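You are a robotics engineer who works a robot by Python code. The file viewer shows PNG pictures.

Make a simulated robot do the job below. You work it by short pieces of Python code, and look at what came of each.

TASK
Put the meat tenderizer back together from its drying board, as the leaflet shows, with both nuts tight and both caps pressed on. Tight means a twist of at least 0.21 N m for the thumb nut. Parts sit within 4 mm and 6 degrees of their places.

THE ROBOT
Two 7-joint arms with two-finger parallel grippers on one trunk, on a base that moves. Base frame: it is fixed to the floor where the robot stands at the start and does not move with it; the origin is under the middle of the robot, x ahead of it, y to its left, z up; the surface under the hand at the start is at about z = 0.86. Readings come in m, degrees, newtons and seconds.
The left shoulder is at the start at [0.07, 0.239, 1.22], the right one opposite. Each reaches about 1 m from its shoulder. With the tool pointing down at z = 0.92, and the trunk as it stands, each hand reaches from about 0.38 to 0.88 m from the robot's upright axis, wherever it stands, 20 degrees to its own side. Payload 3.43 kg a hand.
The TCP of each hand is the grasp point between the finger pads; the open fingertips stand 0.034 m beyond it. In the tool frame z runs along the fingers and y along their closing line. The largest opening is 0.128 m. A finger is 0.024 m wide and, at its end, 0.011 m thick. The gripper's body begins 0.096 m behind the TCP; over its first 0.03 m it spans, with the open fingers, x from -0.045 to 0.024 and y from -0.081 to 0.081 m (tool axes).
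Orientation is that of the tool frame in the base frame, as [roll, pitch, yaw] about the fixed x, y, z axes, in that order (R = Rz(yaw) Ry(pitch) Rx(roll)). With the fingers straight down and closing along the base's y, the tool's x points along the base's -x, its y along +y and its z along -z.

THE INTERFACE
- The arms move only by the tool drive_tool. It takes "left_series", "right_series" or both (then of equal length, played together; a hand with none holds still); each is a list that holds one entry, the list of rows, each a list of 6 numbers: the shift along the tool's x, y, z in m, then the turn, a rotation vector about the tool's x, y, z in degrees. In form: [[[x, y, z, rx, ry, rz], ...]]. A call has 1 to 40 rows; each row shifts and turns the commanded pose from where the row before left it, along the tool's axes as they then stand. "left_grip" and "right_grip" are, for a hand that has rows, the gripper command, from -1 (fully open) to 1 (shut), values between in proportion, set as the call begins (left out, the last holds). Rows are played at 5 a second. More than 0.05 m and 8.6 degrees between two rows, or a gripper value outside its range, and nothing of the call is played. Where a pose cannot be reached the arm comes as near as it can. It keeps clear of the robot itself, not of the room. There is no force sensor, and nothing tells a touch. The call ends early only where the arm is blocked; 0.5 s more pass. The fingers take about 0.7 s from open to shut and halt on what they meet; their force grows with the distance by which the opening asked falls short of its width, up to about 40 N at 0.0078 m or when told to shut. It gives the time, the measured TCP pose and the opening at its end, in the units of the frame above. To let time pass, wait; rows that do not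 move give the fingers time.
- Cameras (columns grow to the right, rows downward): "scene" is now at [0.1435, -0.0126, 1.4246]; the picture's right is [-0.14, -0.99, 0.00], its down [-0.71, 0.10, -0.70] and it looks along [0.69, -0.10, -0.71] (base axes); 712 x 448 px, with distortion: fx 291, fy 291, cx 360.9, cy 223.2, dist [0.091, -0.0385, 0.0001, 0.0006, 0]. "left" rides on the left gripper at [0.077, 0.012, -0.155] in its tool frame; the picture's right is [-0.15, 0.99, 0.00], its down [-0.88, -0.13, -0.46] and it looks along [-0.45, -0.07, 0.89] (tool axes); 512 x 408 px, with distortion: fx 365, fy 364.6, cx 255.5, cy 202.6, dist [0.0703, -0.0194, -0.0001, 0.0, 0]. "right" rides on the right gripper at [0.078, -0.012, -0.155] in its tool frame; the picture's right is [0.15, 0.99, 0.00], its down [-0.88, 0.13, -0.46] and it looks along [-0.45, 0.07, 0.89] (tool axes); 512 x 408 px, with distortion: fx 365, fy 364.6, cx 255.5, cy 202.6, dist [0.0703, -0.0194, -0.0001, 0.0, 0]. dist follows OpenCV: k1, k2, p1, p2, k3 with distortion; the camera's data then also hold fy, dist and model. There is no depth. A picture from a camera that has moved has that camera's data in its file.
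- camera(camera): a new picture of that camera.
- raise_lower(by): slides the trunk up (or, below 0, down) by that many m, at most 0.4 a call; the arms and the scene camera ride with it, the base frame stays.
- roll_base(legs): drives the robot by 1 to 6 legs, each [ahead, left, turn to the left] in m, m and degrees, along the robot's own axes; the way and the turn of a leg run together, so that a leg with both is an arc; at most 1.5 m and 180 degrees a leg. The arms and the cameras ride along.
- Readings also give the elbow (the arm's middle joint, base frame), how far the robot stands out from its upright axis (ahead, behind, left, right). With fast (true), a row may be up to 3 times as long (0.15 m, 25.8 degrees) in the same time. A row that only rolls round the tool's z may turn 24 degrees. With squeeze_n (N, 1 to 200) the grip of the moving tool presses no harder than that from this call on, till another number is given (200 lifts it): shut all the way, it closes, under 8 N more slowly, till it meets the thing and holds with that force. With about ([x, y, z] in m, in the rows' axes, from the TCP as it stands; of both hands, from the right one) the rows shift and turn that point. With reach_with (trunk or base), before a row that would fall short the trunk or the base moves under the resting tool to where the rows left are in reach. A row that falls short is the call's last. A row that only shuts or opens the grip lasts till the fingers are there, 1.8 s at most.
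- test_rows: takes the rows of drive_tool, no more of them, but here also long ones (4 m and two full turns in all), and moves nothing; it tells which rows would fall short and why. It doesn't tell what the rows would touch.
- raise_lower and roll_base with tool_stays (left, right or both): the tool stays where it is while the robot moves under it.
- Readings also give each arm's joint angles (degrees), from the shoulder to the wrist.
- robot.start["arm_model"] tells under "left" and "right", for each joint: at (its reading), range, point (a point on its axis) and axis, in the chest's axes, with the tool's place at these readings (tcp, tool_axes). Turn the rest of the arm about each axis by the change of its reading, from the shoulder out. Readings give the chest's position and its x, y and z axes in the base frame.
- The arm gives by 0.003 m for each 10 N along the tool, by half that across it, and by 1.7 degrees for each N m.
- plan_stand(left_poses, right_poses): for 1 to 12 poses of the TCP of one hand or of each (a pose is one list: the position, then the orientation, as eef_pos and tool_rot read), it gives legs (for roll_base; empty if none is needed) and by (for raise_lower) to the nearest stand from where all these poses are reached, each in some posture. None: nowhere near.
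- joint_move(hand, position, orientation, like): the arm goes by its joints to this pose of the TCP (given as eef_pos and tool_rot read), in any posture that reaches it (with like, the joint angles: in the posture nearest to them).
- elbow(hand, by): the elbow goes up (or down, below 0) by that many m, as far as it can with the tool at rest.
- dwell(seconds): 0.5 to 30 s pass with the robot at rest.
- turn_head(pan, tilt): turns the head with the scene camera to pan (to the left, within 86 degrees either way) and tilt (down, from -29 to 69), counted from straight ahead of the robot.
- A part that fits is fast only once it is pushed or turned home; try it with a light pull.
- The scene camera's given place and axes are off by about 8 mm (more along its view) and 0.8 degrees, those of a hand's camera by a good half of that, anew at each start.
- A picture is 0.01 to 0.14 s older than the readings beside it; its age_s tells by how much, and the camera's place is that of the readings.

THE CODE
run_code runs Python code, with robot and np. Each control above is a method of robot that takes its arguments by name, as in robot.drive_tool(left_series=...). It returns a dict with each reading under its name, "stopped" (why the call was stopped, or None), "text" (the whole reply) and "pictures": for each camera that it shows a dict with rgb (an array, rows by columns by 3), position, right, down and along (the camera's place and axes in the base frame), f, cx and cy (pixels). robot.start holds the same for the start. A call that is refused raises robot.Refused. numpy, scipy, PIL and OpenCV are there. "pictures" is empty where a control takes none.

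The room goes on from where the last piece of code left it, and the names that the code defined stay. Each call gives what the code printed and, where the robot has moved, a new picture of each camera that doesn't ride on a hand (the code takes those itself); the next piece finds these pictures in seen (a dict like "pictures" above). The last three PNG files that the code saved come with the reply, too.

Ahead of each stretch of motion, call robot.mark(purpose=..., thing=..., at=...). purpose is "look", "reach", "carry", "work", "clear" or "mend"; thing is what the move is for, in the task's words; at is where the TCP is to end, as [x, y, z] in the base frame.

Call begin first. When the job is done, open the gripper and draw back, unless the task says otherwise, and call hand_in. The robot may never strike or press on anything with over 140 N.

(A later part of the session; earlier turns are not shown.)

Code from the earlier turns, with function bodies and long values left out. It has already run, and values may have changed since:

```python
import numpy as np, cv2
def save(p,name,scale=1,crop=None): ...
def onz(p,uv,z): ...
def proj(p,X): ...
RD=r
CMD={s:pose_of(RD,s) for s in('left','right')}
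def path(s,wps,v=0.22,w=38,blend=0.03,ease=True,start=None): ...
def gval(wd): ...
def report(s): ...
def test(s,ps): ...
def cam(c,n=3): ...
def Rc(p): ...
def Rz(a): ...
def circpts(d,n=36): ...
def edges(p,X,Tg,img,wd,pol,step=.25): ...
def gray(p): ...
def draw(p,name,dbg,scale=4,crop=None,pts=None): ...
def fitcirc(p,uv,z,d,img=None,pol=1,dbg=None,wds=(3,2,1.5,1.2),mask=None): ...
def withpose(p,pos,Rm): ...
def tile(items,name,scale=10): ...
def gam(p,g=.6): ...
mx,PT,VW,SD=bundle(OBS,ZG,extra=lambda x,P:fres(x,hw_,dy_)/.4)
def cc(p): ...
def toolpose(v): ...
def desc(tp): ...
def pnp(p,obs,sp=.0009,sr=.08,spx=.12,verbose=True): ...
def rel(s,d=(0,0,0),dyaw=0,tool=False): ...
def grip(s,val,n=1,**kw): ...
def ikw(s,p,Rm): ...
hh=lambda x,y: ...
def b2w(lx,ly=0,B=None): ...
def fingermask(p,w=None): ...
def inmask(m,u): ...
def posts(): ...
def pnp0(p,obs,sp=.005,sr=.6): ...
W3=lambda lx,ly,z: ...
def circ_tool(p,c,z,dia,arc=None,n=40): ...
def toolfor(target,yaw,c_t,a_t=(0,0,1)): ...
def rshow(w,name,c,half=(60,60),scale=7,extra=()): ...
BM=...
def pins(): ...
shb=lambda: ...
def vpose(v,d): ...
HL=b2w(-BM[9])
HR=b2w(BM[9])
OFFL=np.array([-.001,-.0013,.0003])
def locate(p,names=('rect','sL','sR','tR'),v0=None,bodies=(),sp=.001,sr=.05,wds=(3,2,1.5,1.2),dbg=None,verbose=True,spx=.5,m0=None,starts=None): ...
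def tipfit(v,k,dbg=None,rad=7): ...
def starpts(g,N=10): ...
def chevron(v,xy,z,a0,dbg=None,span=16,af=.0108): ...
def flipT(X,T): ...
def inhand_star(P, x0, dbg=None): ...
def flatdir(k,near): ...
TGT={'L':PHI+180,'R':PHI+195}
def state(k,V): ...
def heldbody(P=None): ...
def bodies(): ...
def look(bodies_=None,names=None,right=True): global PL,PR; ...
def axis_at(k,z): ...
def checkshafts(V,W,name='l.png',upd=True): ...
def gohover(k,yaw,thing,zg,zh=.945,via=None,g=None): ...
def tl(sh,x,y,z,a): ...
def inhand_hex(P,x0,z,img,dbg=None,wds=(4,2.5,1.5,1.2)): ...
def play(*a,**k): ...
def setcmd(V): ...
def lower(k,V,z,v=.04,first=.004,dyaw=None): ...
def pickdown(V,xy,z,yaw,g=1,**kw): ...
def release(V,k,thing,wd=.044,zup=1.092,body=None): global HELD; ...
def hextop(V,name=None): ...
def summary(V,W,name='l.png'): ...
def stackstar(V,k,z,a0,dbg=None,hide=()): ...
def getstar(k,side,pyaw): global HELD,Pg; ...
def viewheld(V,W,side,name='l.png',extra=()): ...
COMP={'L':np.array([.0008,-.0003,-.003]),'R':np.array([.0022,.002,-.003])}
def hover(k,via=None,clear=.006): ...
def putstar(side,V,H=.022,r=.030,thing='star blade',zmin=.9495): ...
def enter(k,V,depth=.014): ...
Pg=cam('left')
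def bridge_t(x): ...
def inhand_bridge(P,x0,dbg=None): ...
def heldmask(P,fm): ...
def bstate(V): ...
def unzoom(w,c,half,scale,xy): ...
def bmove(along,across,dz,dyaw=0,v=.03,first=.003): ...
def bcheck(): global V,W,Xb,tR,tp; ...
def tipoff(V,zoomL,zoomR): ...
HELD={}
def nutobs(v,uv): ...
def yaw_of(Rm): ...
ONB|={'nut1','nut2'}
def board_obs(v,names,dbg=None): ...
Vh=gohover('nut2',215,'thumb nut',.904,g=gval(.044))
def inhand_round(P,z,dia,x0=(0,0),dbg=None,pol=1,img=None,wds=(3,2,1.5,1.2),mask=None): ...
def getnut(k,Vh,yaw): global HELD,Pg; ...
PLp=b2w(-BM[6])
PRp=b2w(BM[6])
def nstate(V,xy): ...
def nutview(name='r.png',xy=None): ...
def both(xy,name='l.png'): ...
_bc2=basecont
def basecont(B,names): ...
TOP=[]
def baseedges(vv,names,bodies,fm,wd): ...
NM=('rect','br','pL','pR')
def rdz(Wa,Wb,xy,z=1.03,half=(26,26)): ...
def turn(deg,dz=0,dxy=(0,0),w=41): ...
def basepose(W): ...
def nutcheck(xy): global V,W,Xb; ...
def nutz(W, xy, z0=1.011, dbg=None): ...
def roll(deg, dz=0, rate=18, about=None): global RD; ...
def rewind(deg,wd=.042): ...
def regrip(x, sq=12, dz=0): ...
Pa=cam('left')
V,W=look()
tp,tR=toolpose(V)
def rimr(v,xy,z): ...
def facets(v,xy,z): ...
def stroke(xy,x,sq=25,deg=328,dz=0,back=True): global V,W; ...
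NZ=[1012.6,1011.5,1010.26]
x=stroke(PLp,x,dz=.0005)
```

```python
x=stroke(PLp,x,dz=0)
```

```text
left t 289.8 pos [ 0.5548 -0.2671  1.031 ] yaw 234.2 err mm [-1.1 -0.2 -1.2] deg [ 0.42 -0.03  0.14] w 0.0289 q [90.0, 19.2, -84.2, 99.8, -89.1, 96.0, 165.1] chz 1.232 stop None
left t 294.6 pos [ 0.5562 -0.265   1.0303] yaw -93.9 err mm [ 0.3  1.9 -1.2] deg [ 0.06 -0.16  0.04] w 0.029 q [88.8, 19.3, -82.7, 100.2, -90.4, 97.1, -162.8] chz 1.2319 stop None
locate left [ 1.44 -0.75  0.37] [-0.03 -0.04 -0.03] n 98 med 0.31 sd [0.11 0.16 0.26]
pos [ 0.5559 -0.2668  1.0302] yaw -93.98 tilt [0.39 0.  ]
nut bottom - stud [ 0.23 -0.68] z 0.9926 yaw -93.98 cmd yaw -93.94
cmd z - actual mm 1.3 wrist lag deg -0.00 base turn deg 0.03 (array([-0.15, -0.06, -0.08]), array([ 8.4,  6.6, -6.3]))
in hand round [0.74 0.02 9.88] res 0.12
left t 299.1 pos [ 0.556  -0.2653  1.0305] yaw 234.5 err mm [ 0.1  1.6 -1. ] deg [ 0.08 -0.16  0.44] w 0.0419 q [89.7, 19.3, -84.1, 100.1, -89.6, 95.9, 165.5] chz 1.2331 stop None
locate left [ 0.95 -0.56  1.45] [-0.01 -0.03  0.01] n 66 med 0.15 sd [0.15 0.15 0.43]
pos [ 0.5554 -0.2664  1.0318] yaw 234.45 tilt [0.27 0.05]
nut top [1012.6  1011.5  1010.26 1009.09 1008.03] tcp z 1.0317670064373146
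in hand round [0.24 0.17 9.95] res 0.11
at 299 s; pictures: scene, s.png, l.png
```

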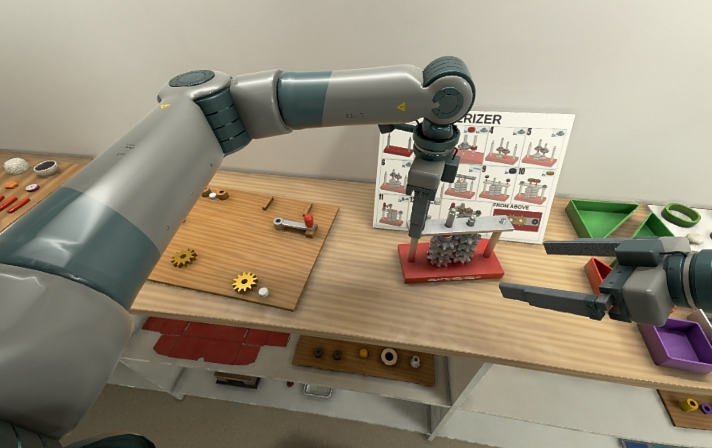

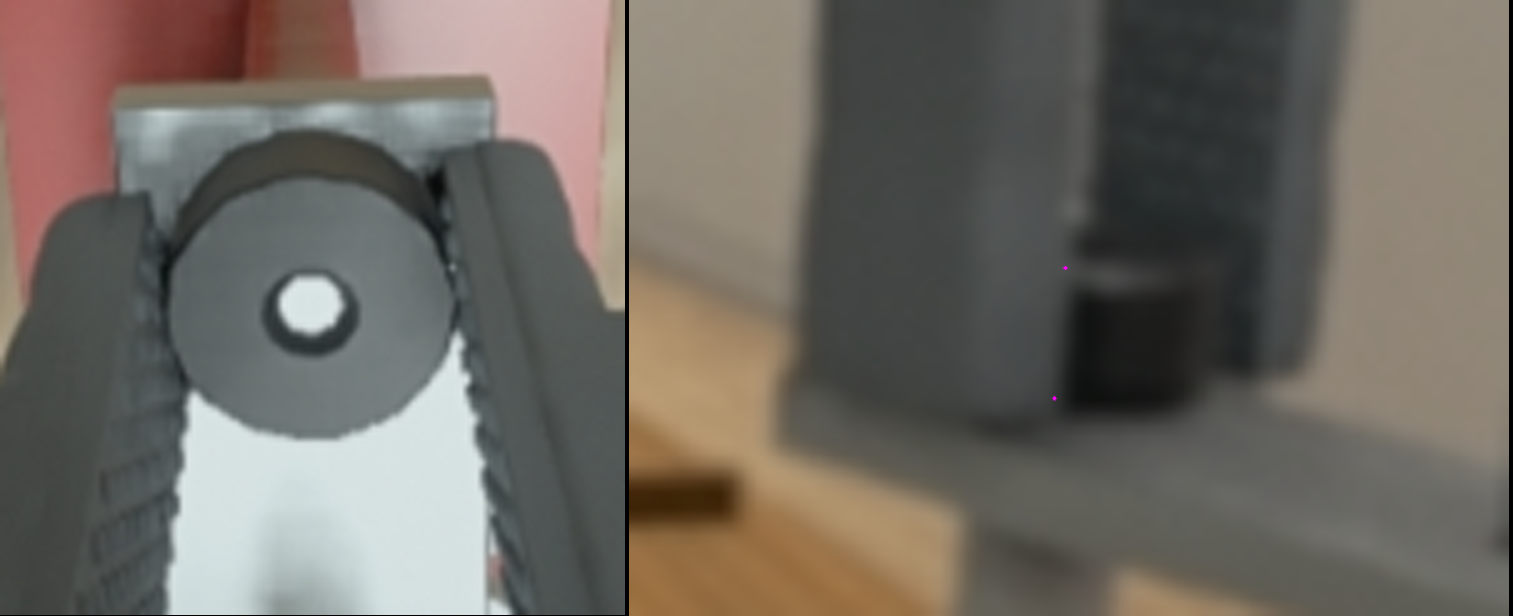

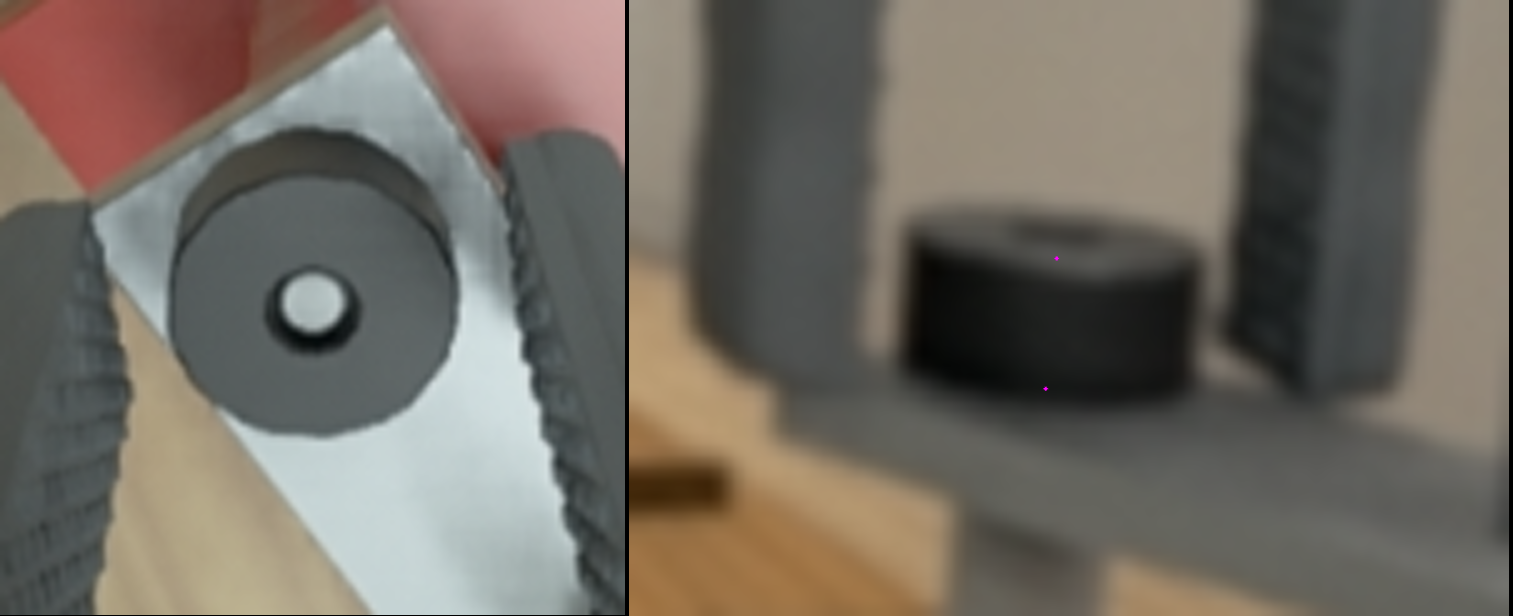

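```python
def lag():
    P=cam('left',1);l=yaw_of(toolpose(cc(P))[1])-yaw_of(CMD['left'][1]);l=(l+180)%360-180;return P,l
def tighten(steps,thr=.6):
    out=[];tot=0
    for s in steps:
        roll_q(s);tot+=s;P,l=lag();out.append(P);print('turned',tot,'lag %.2f'%l,'w',RD['left_gripper_width'],'j7',RD['left_joint angles'][6])
        if l>thr: break
    return out
def roll_q(deg,rate=12):
    global RD
    p,Rm=CMD['left'];n=max(1,int(np.ceil(abs(deg)/rate)))
    RD=robot.drive_tool(left_series=[[[0,0,0,0,0,float(deg/n)]]*n]);CMD['left']=(p,Rm@Rz(deg))
    if RD['stopped']: print('STOPPED',RD['text'])
regrip(x,200,.0005);P0_,l0=lag();print(l0)
ps=tighten([60,50,50,40,40,40,40])
nutcheck(PLp)
tile([(gam(p),[],(220,145,295,220)) for p in [P0_]+ps[-3:]],'s.png',6)
```

```text
left t 300.4 pos [ 0.5564 -0.2653  1.0305] yaw 234.6 err mm [ 0.2  1.5 -1.5] deg [ 0.14 -0.07  0.54] w 0.0274 q [89.7, 19.4, -84.0, 100.1, -89.5, 95.9, 165.5] chz 1.2344 stop None
0.46561596165287256
turned 60 lag 0.18 w 0.027 j7 105.2
turned 110 lag 0.45 w 0.027 j7 55.6
turned 160 lag 0.84 w 0.027 j7 6.1
locate left [0.85 0.46 0.56] [-0.03  0.    0.03] n 76 med 0.21 sd [0.08 0.08 0.35]
pos [ 0.5557 -0.2656  1.0301] yaw 74.92 tilt [0.49 0.09]
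nut bottom - stud [0.13 0.49] z 0.9924 yaw 74.92 cmd yaw 74.06
cmd z - actual mm 2.0 wrist lag deg 0.84 base turn deg -0.03 (array([-0.14, -0.07, -0.06]), array([ 8.5,  6.4, -6.4]))
at 305 s; pictures: scene, l.png, s.png
```

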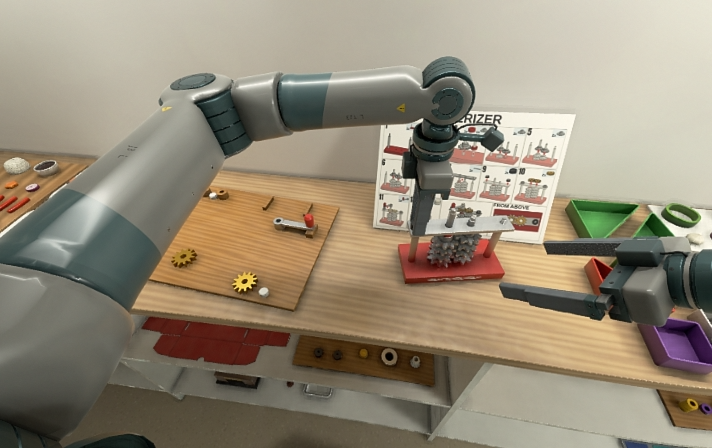

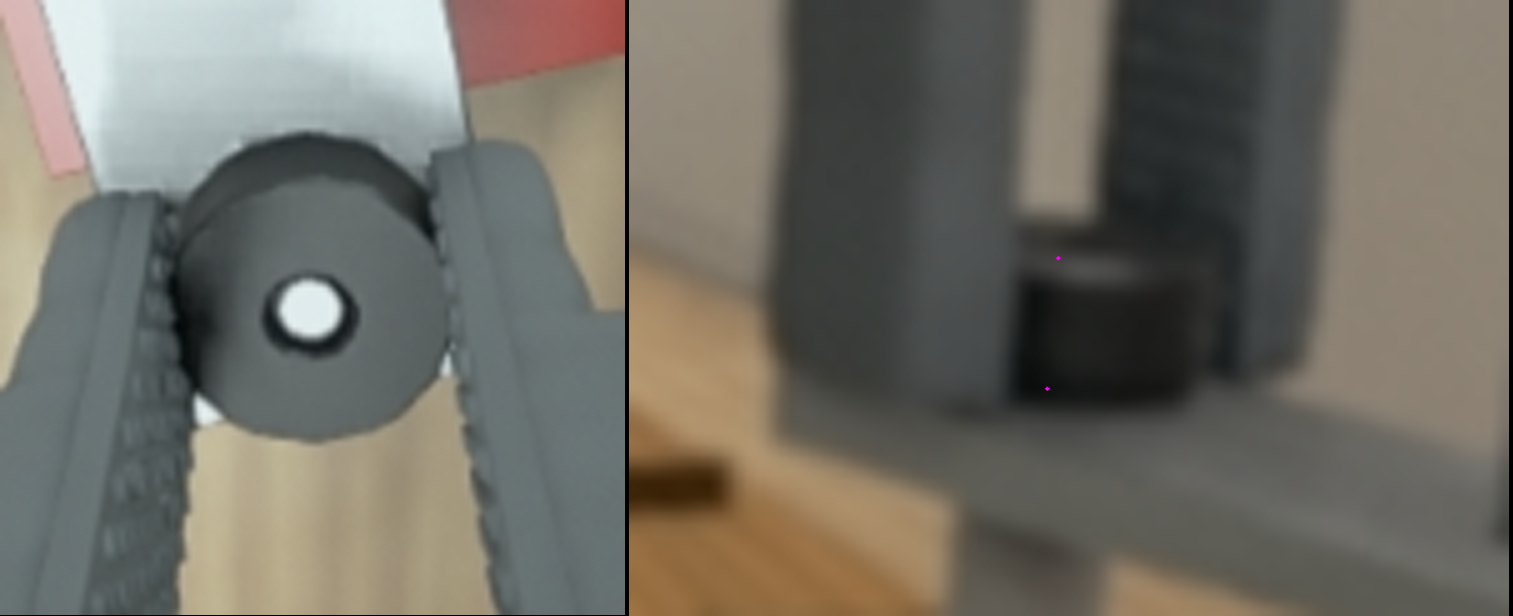

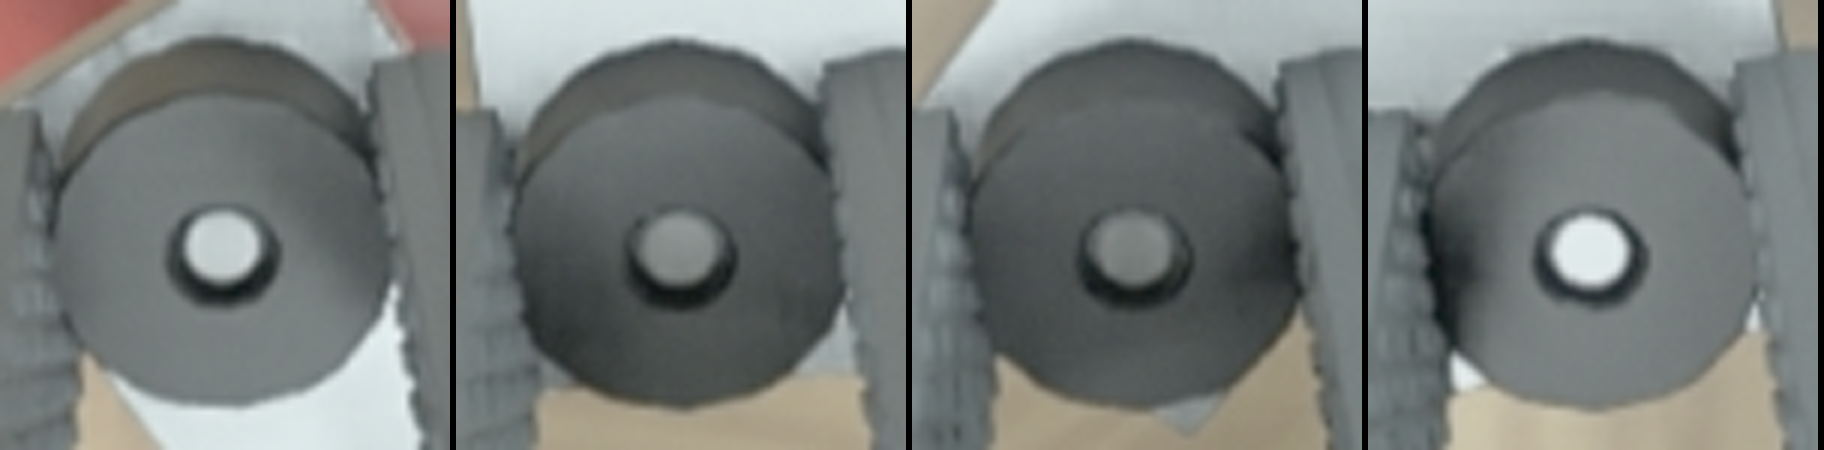

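```python
ps2=tighten([15,15,15],thr=1.25)
nutcheck(PLp)
tile([(gam(p),[],(220,145,295,220)) for p in ps[-1:]+ps2[-3:]],'s.png',6)
```

```text
turned 15 lag 1.40 w 0.027 j7 -8.3
locate left [0.48 0.03 0.74] [-0.02  0.03  0.04] n 76 med 0.34 sd [0.11 0.08 0.39]
pos [ 0.5558 -0.2658  1.0314] yaw 60.49 tilt [0.43 0.01]
nut bottom - stud [0.17 0.3 ] z 0.9937 yaw 60.49 cmd yaw 59.06
cmd z - actual mm 0.7 wrist lag deg 1.40 base turn deg -0.04 (array([-0.24, -0.02,  0.07]), array([ 8.6,  6.4, -6.8]))
at 306 s; pictures: scene, l.png, s.png
```

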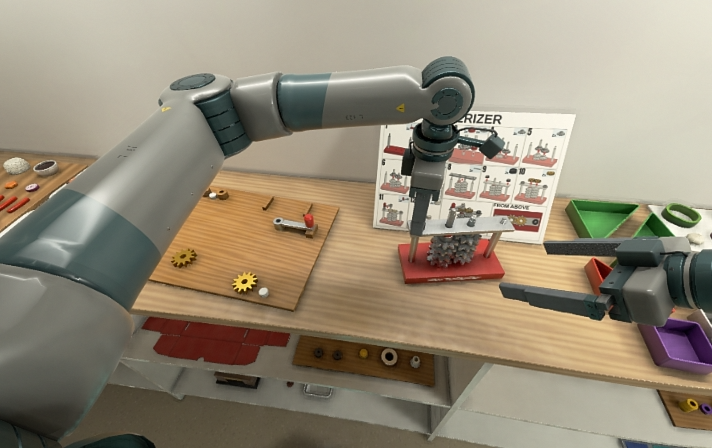

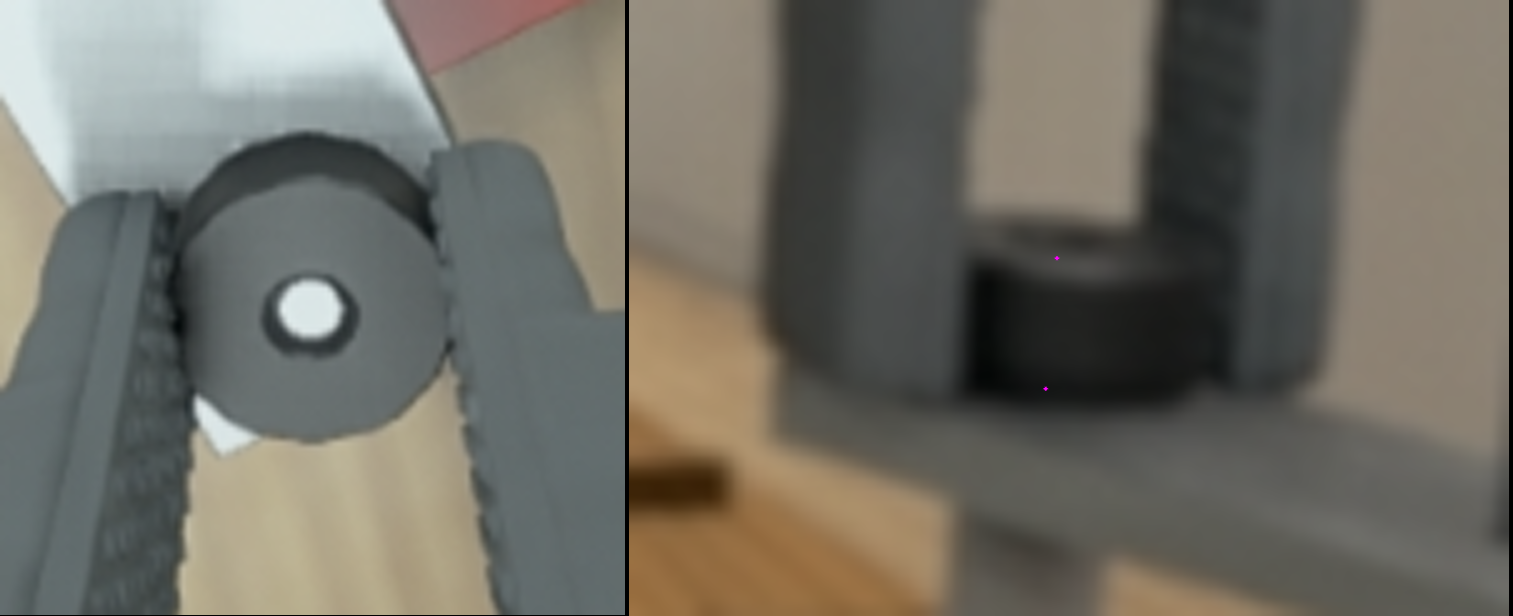

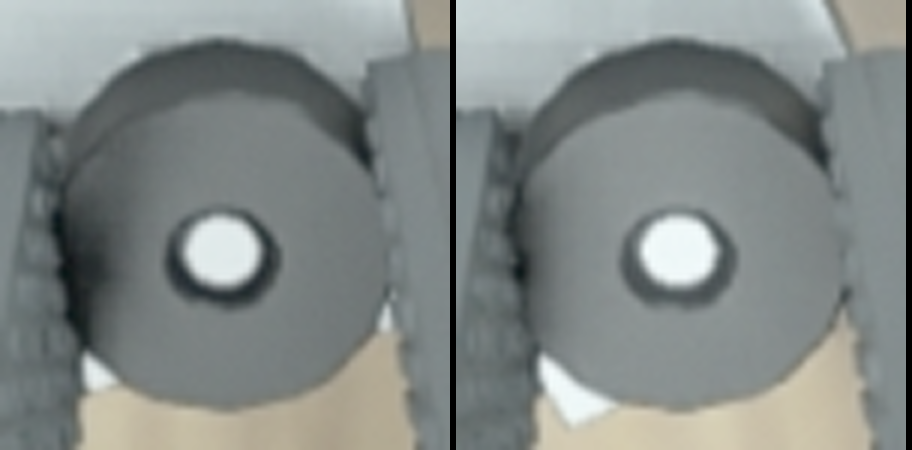

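```python
robot.mark(purpose='clear',thing='thumb nut',at=[float(PLp[0]),float(PLp[1]),1.075])
grip('left',gval(.044),1,quiet=True);print('lag after release',lag()[1]);Wn=look()[1];print(nutz(Wn,PLp,1.0075))
NOSYNC=False;HELD={};TOP.append((PLp,.9936,PLp,1.008,.016))
robot.mark(purpose='reach',thing='thumb nut',at=[float(PT['nut1'][0]),float(PT['nut1'][1]),.904])
p0=CMD['left'][0];k='nut1'
pl=path('left',[([p0[0],p0[1],1.062],60),([.60,-.15,1.07],85),(np.r_[PT[k][:2],.995],215),(np.r_[PT[k][:2],.945],215)],v=[.15,.22,.22,.12],w=41);test('left',pl);play(left=pl)
P=cam('left');d=[];o=board_obs(cc(P),ONB|{'cap2'},d);print([a[2] for a in o]);Vh=pnp(P,o);print(desc(toolpose(Vh)));draw(Vh,'l.png',d,2)
```

```text
lag after release 0.36329375573265565
locate left [-0.31  1.11  0.87] [-0.02  0.02  0.05] n 84 med 0.33 sd [0.11 0.09 0.35]
pos [ 0.5542 -0.2674  1.0325] yaw 59.47 tilt [0.04 0.14]
(np.float64(1007.53), 0.04)
every row is in reach
left t 312.5 pos [0.8506 0.2837 0.9448] yaw 215.2 err mm [-1.3  1.8 -0.2] deg [ 0.28 -0.05  0.2 ] w 0.0439 q [80.0, 74.7, -83.4, 80.0, -92.3, 86.3, 70.7] chz 1.2284 stop None
['cap2', 'g1', 'nut1']
pnp [ 0.54 -0.52 -1.34] [0.05 0.07 0.  ] res [0.09 0.11 0.25]
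pos [0.8516 0.2847 0.9447] yaw 215.29 tilt [0.05 0.21]
at 313 s; pictures: scene, l.png
```

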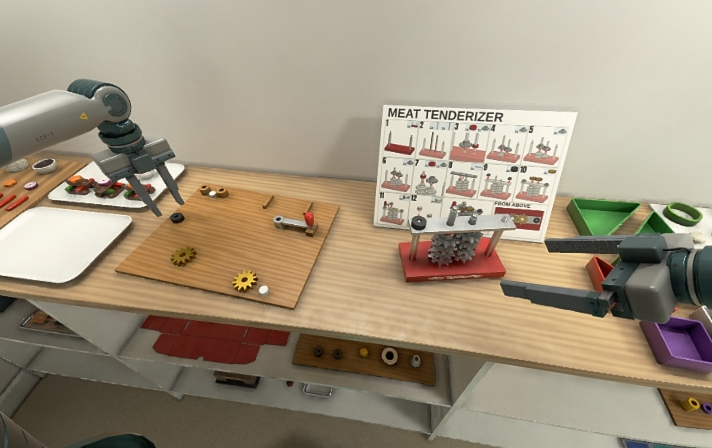

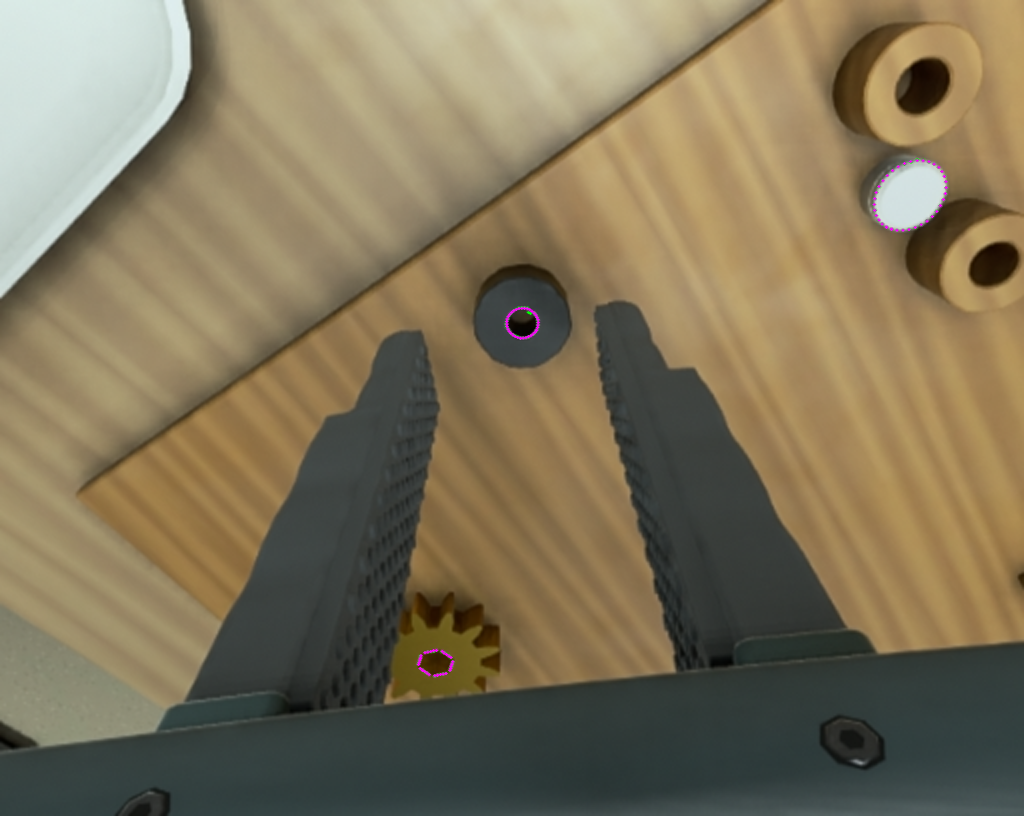

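```python
import inspect
print(CMD['left'][0],yaw_of(CMD['left'][1]),RD['left_joint angles'])
print(HELD, NOSYNC, NZ, PRp, PLp, BM, COMP,TGT, PT, ONB)
```

```text
[0.8519 0.2819 0.945 ] 215.05006535475778 [80.0, 74.7, -83.4, 80.0, -92.3, 86.3, 70.7]
{} False [1012.6, 1011.5, 1010.26, np.float64(1009.09), np.float64(1008.03)] [ 0.5234 -0.4398] [ 0.5559 -0.2661] [   0.5397   -0.3529 -100.5959    0.8837    0.2202    0.1       0.0884    0.9856    1.0063    0.0226    0.015     0.0059] {'L': array([ 0.0022,  0.0008, -0.003 ]), 'R': array([ 0.0026,  0.0014, -0.003 ])} {'L': np.float64(79.40414994579075), 'R': np.float64(94.40414994579075)} {'st1': array([0.7369, 0.3233, 0.8893]), 'st2': array([0.8467, 0.1987, 0.8893]), 'st3': array([0.865 , 0.0874, 0.8893]), 'st4': array([0.8363, 0.0073, 0.8893]), 'st5': array([ 0.7747, -0.079 ,  0.8893]), 'st6': array([ 0.6694, -0.0244,  0.8893]), 'st7': array([0.6625, 0.0748, 0.8893]), 'st8': array([0.5999, 0.0204, 0.8893]), 'g1': array([0.7104, 0.2474, 0.8791]), 'g2': array([0.5998, 0.1092, 0.8791]), 'crank': array([0.7608, 0.0254, 0.8913]), 'sp1': array([0.8966, 0.2528, 0.8778]), 'sp2': array([0.9033, 0.1399, 0.8778]), 'h0': array([0.6553, 0.2052, 0.8749]), 'h1': array([0.713 , 0.1736, 0.8749]), 'h2': array([0.7526, 0.1518, 0.8749]), 'h3': array([0.8102, 0.1202, 0.8749]), 'cap2': array([0.9328, 0.202 , 0.8773]), 'br': array([0.7328, 0.1627, 0.8749]), 'nut1': array([0.8519, 0.2819, 0.8808]), 'nut2': array([0.7822, 0.0676, 0.8812])} {'crank', 'nut1', 'g2', 'g1'}
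at 313 s; pictures: none, as the robot has not moved
```

```python
robot.mark(purpose='reach',thing='thumb nut',at=[0.8519,0.2819,0.9035])
getnut('nut1',Vh,215)
print(HELD)
save(draw(gam(Pg,.8),Pg['dbg'],[],4,(180,110,340,270)),'l.png')
for y in (200,215,230,240):
    g=toolfor(np.r_[PRp,BM[8]+.007]+[.0015,.0005,-.002],y,HELD['c'])
    print(y,g[0].round(4),ikw('left',g[0],g[1]) if False else '')
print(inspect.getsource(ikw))
```

```text
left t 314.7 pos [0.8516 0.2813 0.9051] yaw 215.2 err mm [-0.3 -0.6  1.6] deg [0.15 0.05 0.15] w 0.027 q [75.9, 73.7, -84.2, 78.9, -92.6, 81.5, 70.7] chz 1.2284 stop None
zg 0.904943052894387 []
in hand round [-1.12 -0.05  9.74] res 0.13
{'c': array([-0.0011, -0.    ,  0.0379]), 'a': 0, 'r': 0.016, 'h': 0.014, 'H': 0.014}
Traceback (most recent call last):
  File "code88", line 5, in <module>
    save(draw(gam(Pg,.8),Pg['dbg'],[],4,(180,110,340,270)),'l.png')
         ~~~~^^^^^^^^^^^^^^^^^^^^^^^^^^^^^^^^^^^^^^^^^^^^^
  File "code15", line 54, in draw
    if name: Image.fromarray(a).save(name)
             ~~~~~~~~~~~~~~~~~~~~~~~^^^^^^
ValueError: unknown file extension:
at 315 s; pictures: scene
```

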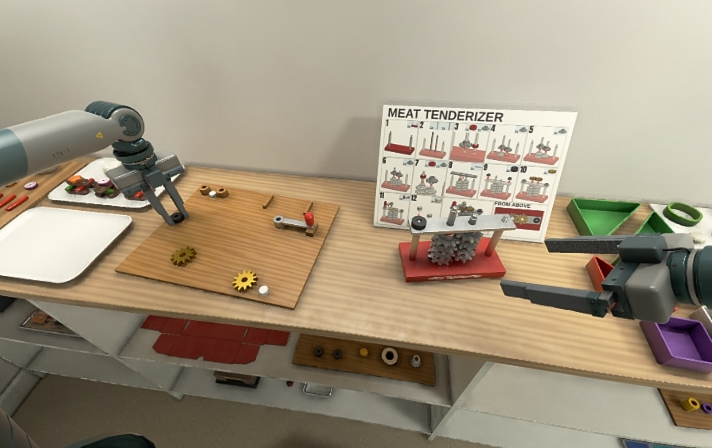

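```python
save(draw(gam(Pg,.8),None,Pg['dbg'],4,(180,110,340,270)),'l.png')
print(RD['right_eef_pos'],RD['right_tool_rot'] if 'right_tool_rot' in RD else RD.keys(),RD['right_gripper_width'])
for y in (236,):
    g=toolfor(np.r_[PRp,BM[8]+.007]+[.0015,.0005,-.002],y,HELD['c'])
    w=[rel('left',(0,0,.055)),(np.r_[HL+[.02,.11],1.098],225),(np.r_[g[0][:2],1.096],y),g]
    ps=path('left',w,v=[.2,.22,.18,.07]);print(len(ps));test('left',ps)
```

```text
[0.3843, -0.4064, 1.0363] [179.6, 48.2, -155.2] 0.1281
26
every row is in reach
at 315 s; pictures: scene, l.png
```

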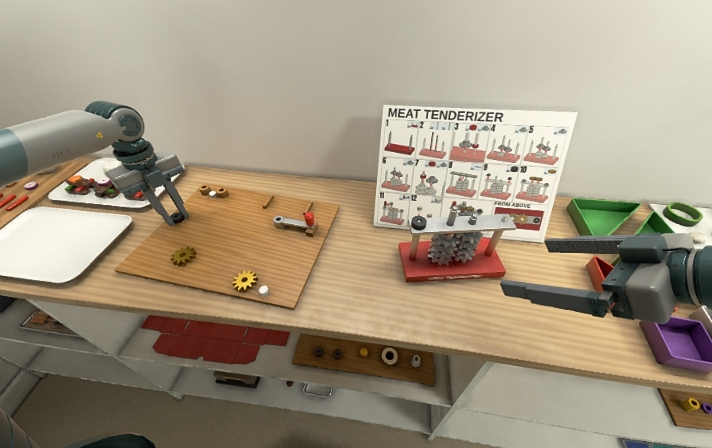

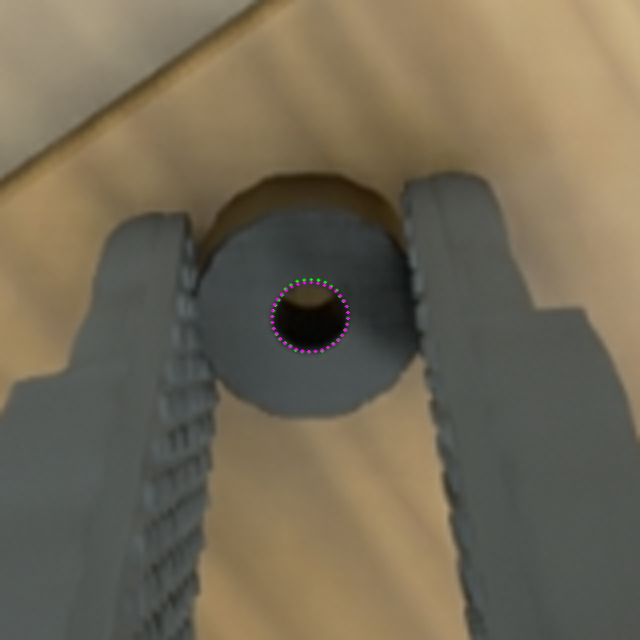

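```python
robot.mark(purpose='carry',thing='thumb nut',at=[float(PRp[0]),float(PRp[1]),1.036])
play(left=ps,quiet=True);report('left')
V,W=look();Xb=nstate(V,PRp);both(PRp)
save(np.hstack([gam(V,.8)['rgb'],gam(W,.8)['rgb'][::-1,::-1]]),'s.png')
```

```text
left t 321.1 pos [ 0.5242 -0.4393  1.0513] yaw 236.2 err mm [-1.4 -0.9  2. ] deg [-0.15 -0.08  0.15] w 0.027 q [95.0, -5.1, -87.0, 65.8, -86.8, 94.1, 157.5] chz 1.2239 stop None
locate left [1.68 0.44 0.38] [0.02 0.02 0.02] n 73 med 0.24 sd [0.13 0.17 0.39]
pos [ 0.5259 -0.438   1.0517] yaw 236.20 tilt [ 0.13 -0.09]
nut bottom - stud [1.93 0.84] z 1.0138 yaw 236.20 cmd yaw 236.05
at 321 s; pictures: scene, l.png, s.png
```

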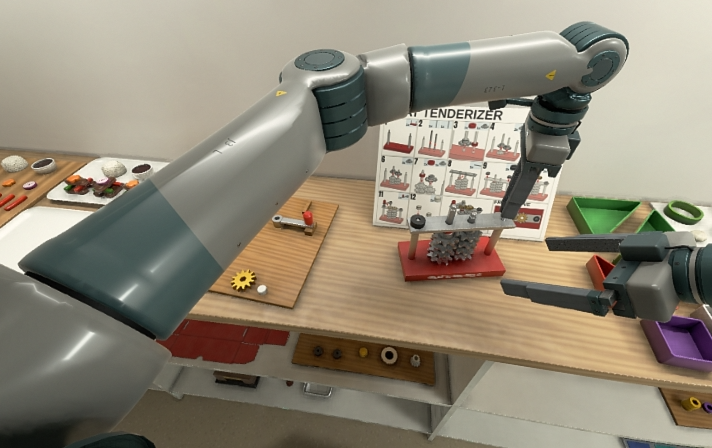

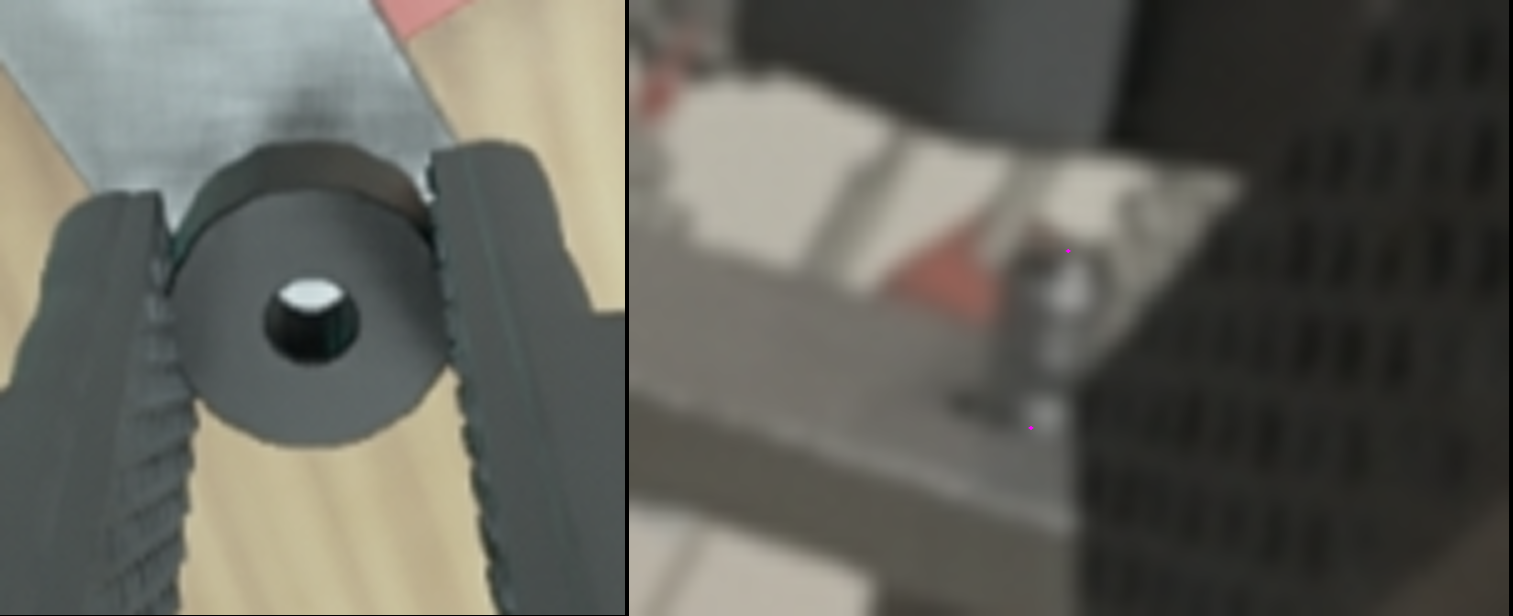

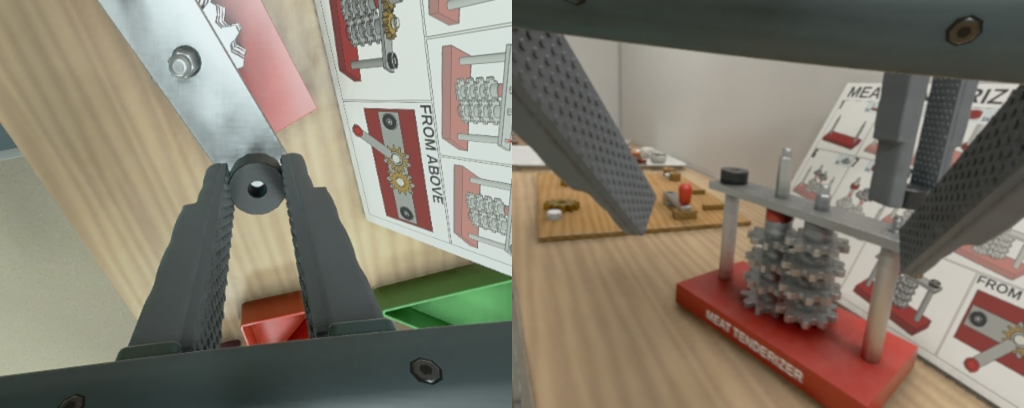

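```python
save(draw(gam(V,.8),None,V['dbg'],3,(100,0,420,240)),'l.png')
for uv in [(366,219),(511,275),(318,0)]:
    X=onz(V,np.array([uv],float),.86);print(X,np.linalg.norm(np.ravel(X)[:2]-PRp))
Sx=seen['scene'];print(Sx['position'])
```

```text
[ 0.5358 -0.6015  0.86  ] 0.16216667546921304
[ 0.6131 -0.7691  0.86  ] 0.3413340778002338
[ 0.6209 -0.4076  0.86  ] 0.10265511811000386
[ 0.1779 -0.0495  1.4293]
at 321 s; pictures: l.png
```

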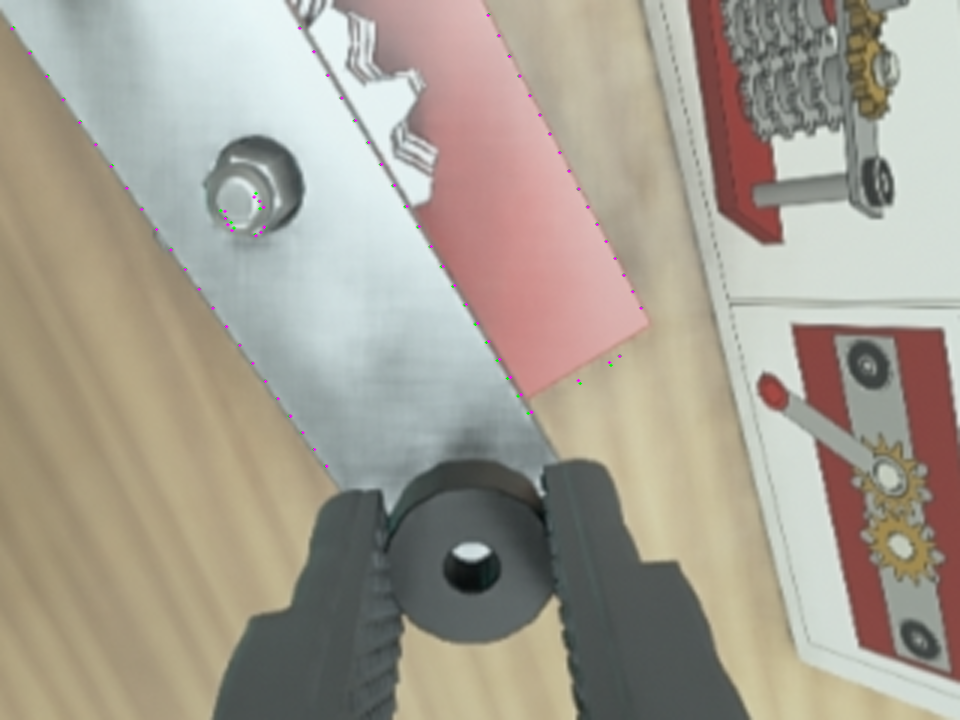

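```python
print(OFFL)
for st in (-.006,-.004,-.002,0,.002,.004,.006):
    d=[];v=locate(PL,NM,bodies=bodies(),dbg=d,starts=(st,),sp=.002,sr=.12);v['dbg']=d;print(st,desc(toolpose(v)));nstate(v,PRp)
```

```text
[-0.001  -0.0013  0.0003]
locate left [3.06 5.63 0.9 ] [0.07 0.13 0.14] n 70 med 0.17 sd [0.17 0.24 0.43]
-0.006 pos [ 0.5273 -0.4328  1.0523] yaw 236.32 tilt [ 0.02 -0.03]
nut bottom - stud [3.25 6.06] z 1.0143 yaw 236.32 cmd yaw 236.05
locate left [2.56 2.94 0.83] [0.06 0.14 0.14] n 69 med 0.16 sd [0.17 0.19 0.43]
-0.004 pos [ 0.5268 -0.4355  1.0522] yaw 236.31 tilt [ 0.01 -0.05]
nut bottom - stud [2.74 3.36] z 1.0143 yaw 236.31 cmd yaw 236.05
locate left [2.07 0.43 0.92] [0.06 0.13 0.12] n 76 med 0.18 sd [0.18 0.18 0.45]
-0.002 pos [ 0.5263 -0.438   1.0523] yaw 236.30 tilt [ 0.02 -0.05]
nut bottom - stud [2.25 0.86] z 1.0144 yaw 236.30 cmd yaw 236.05
locate left [ 1.71 -1.67  1.06] [0.   0.14 0.13] n 85 med 0.24 sd [0.17 0.13 0.44]
0 pos [ 0.526  -0.4401  1.0524] yaw 236.31 tilt [ 0.01 -0.1 ]
nut bottom - stud [ 1.89 -1.28] z 1.0145 yaw 236.31 cmd yaw 236.05
locate left [ 1.71 -1.67  1.06] [0.   0.14 0.13] n 85 med 0.24 sd [0.17 0.13 0.44]
0.002 pos [ 0.526  -0.4401  1.0524] yaw 236.31 tilt [ 0.01 -0.1 ]
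nut bottom - stud [ 1.89 -1.28] z 1.0145 yaw 236.31 cmd yaw 236.05
locate left [ 1.5  -2.96  1.24] [-0.04  0.18  0.11] n 78 med 0.17 sd [0.18 0.28 0.43]
0.004 pos [ 0.5258 -0.4414  1.0526] yaw 236.29 tilt [-0.03 -0.15]
nut bottom - stud [ 1.66 -2.6 ] z 1.0147 yaw 236.29 cmd yaw 236.05
locate left [ 0.88 -6.41  0.94] [0.07 0.15 0.15] n 68 med 0.18 sd [0.18 0.18 0.47]
0.006 pos [ 0.5252 -0.4448  1.0523] yaw 236.32 tilt [-0.   -0.04]
nut bottom - stud [ 1.05 -5.98] z 1.0144 yaw 236.32 cmd yaw 236.05
at 321 s; pictures: none, as the robot has not moved
```

```python
outs=[]
for st in (-.006,0,.004,.006):
    d=[];v=locate(PL,NM,bodies=bodies(),dbg=d,starts=(st,),sp=.002,sr=.12,verbose=False)
    tipc=np.c_[circpts(.011,40)[0][:,:2] if isinstance(circpts(.011,40),tuple) else circpts(.011,40)[:,:2]]
    th=np.linspace(0,2*np.pi,40)
    def C(xy,z,dia): return np.c_[xy[0]+dia/2*np.cos(th),xy[1]+dia/2*np.sin(th),np.full(40,z)]
    pts=[(proj(v,C(HR,1.0145,.011)),None),(proj(v,C(HR,.9936,.0185)),None),(proj(v,basecont(BM,['rect'])[0]),None)]
    a=draw(gam(v,.8),None,pts,7,(155,35,215,95));b=draw(gam(v,.8),None,pts,7,(265,90,325,150));outs.append(np.vstack([a,b]))
save(np.hstack(outs),'l.png')
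```

```text
at 321 s; pictures: l.png
```

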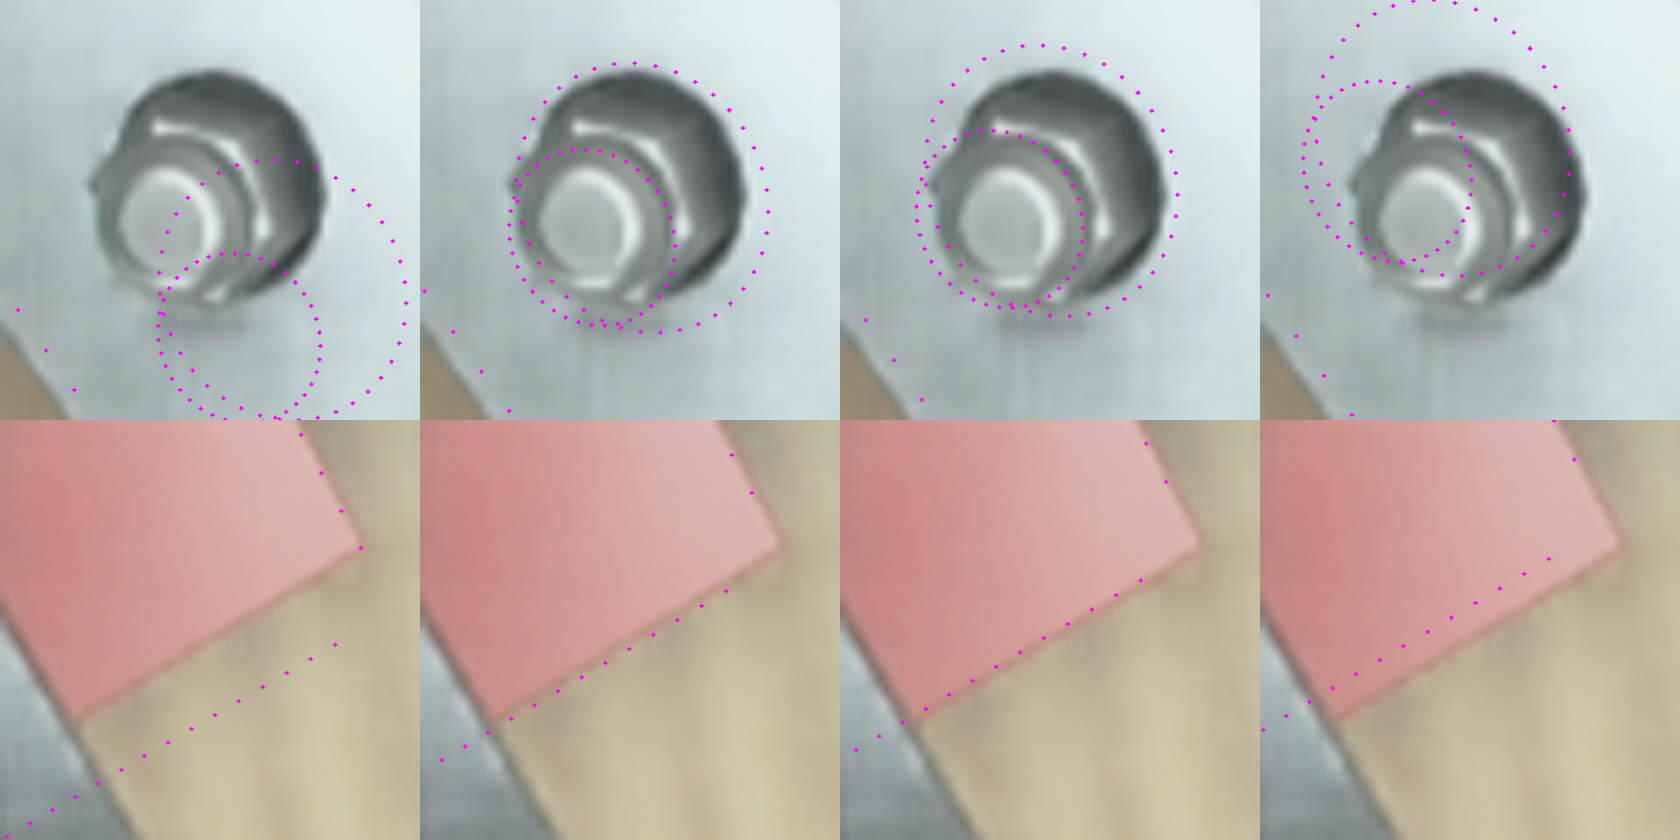

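```python
va=locate(PL,NM,bodies=bodies(),starts=(0,),sp=.002,sr=.12,verbose=False);vb=locate(PL,NM,bodies=bodies(),starts=(.004,),sp=.002,sr=.12,verbose=False)
V=withpose(PL,(va['position']+vb['position'])/2,Rc(va));Xb=nstate(V,PRp);setcmd(V)
g=toolfor(np.r_[PRp,BM[8]+.0015],yaw_of(CMD['left'][1])+6,HELD['c'])
play(left=path('left',[g],v=.02,w=15),quiet=True);report('left')
def look2(starts=(-.003,-.0015,0,.0015,.003,.0045),right=False):
    global PL
    PL=cam('left');res=[]
    for st in starts:
        d=[];v=locate(PL,NM,bodies=bodies(),dbg=d,starts=(st,),sp=.002,sr=.1,verbose=False);v['dbg']=d;m,e=d[0]
        r=np.linalg.norm(m-e,axis=1);res.append(v);print(st,desc(toolpose(v)),len(r),np.median(r).round(2),np.exp(-(r/.4)**2).sum().round(1))
    return res
res=look2()
def tipview(vs,name='l.png'):
    outs=[]
    for v in vs:
        u=proj(v,[np.r_[HR,1.004]])[0];cn=_bc2(BM,['rect'])[0];u2=proj(v,[np.r_[b2w(.11)+Rz(BM[2])[:2,1]*.035,BM[3]]])[0]
        pts=[(proj(v,C(HR,1.0145,.011)),None),(proj(v,C(HR,.9936,.0165)),None),(proj(v,cn),None)]
        a=draw(gam(v,.8),None,pts,5,(int(u[0])-30,int(u[1])-30,int(u[0])+30,int(u[1])+30));b=draw(gam(v,.8),None,pts,5,(int(u2[0])-30,int(u2[1])-30,int(u2[0])+30,int(u2[1])+30));outs.append(np.vstack([a,b]))
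    save(np.hstack(outs),name)
tipview(res)
```

```text
nut bottom - stud [ 1.84 -1.87] z 1.0145 yaw 236.31 cmd yaw 236.05
left t 322.4 pos [ 0.5233 -0.4388  1.0448] yaw 242.2 err mm [-0.7 -0.  -1. ] deg [0.1  0.03 0.11] w 0.027 q [94.6, -5.0, -87.4, 66.3, -86.9, 93.9, 164.0] chz 1.2239 stop None
-0.003 pos [ 0.5243 -0.4364  1.0453] yaw 242.41 tilt [-0.07  0.2 ] 66 0.21 42.7
-0.0015 pos [ 0.5239 -0.4385  1.0454] yaw 242.40 tilt [-0.08  0.18] 77 0.21 45.2
0 pos [ 0.5239 -0.4385  1.0454] yaw 242.40 tilt [-0.08  0.18] 77 0.21 44.6
0.0015 pos [ 0.5237 -0.4398  1.0456] yaw 242.38 tilt [-0.11  0.11] 73 0.34 35.3
0.003 pos [ 0.5237 -0.44    1.0455] yaw 242.39 tilt [-0.11  0.14] 70 0.44 27.9
0.0045 pos [ 0.5236 -0.4404  1.0453] yaw 242.40 tilt [-0.08  0.21] 70 0.17 50.7
Traceback (most recent call last):
  File "code94", line 21, in <module>
    tipview(res)
    ~~~~~~~^^^^^
  File "code94", line 19, in tipview
    a=draw(gam(v,.8),None,pts,5,(int(u[0])-30,int(u[1])-30,int(u[0])+30,int(u[1])+30));b=draw(gam(v,.8),None,pts,5,(int(u2[0])-30,int(u2[1])-30,int(u2[0])+30,int(u2[1])+30));outs.append(np.vstack([a,b]))
                                     ~^^^
IndexError: invalid index to scalar variable.
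at 322 s; pictures: scene
```

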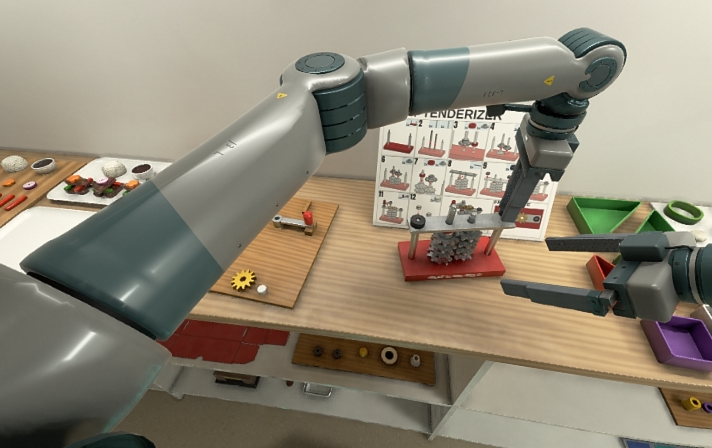

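```python
def tipview(vs,name='l.png'):
    outs=[]
    for v in vs:
        u=np.ravel(proj(v,[np.r_[HR,1.004]]));cn=_bc2(BM,['rect'])[0];u2=np.ravel(proj(v,[np.r_[b2w(.11)[:2]+Rz(BM[2])[:2,1]*.035,BM[3]]]))
        pts=[(proj(v,C(HR,1.0145,.011)),None),(proj(v,C(HR,.9936,.0165)),None),(proj(v,cn),None)]
        a=draw(gam(v,.8),None,pts,7,(int(u[0])-30,int(u[1])-30,int(u[0])+30,int(u[1])+30));b=draw(gam(v,.8),None,pts,7,(int(u2[0])-30,int(u2[1])-30,int(u2[0])+30,int(u2[1])+30));outs.append(np.vstack([a,b]))
    save(np.hstack(outs),name)
tipview([res[1],res[3],res[5]])
for i in (1,3,5): nstate(res[i],PRp)
V=res[5];W=look()[1];both(PRp,'s.png')
```

```text
nut bottom - stud [-0.11  0.45] z 1.0074 yaw 242.40 cmd yaw 242.09
nut bottom - stud [-0.36 -0.94] z 1.0077 yaw 242.38 cmd yaw 242.09
nut bottom - stud [-0.46 -1.43] z 1.0073 yaw 242.40 cmd yaw 242.09
locate left [ 1.87 -0.68  0.91] [-0.    0.02  0.02] n 80 med 0.22 sd [0.11 0.11 0.38]
pos [ 0.5238 -0.4385  1.0452] yaw 242.34 tilt [-0.03  0.15]
at 322 s; pictures: l.png, s.png
```

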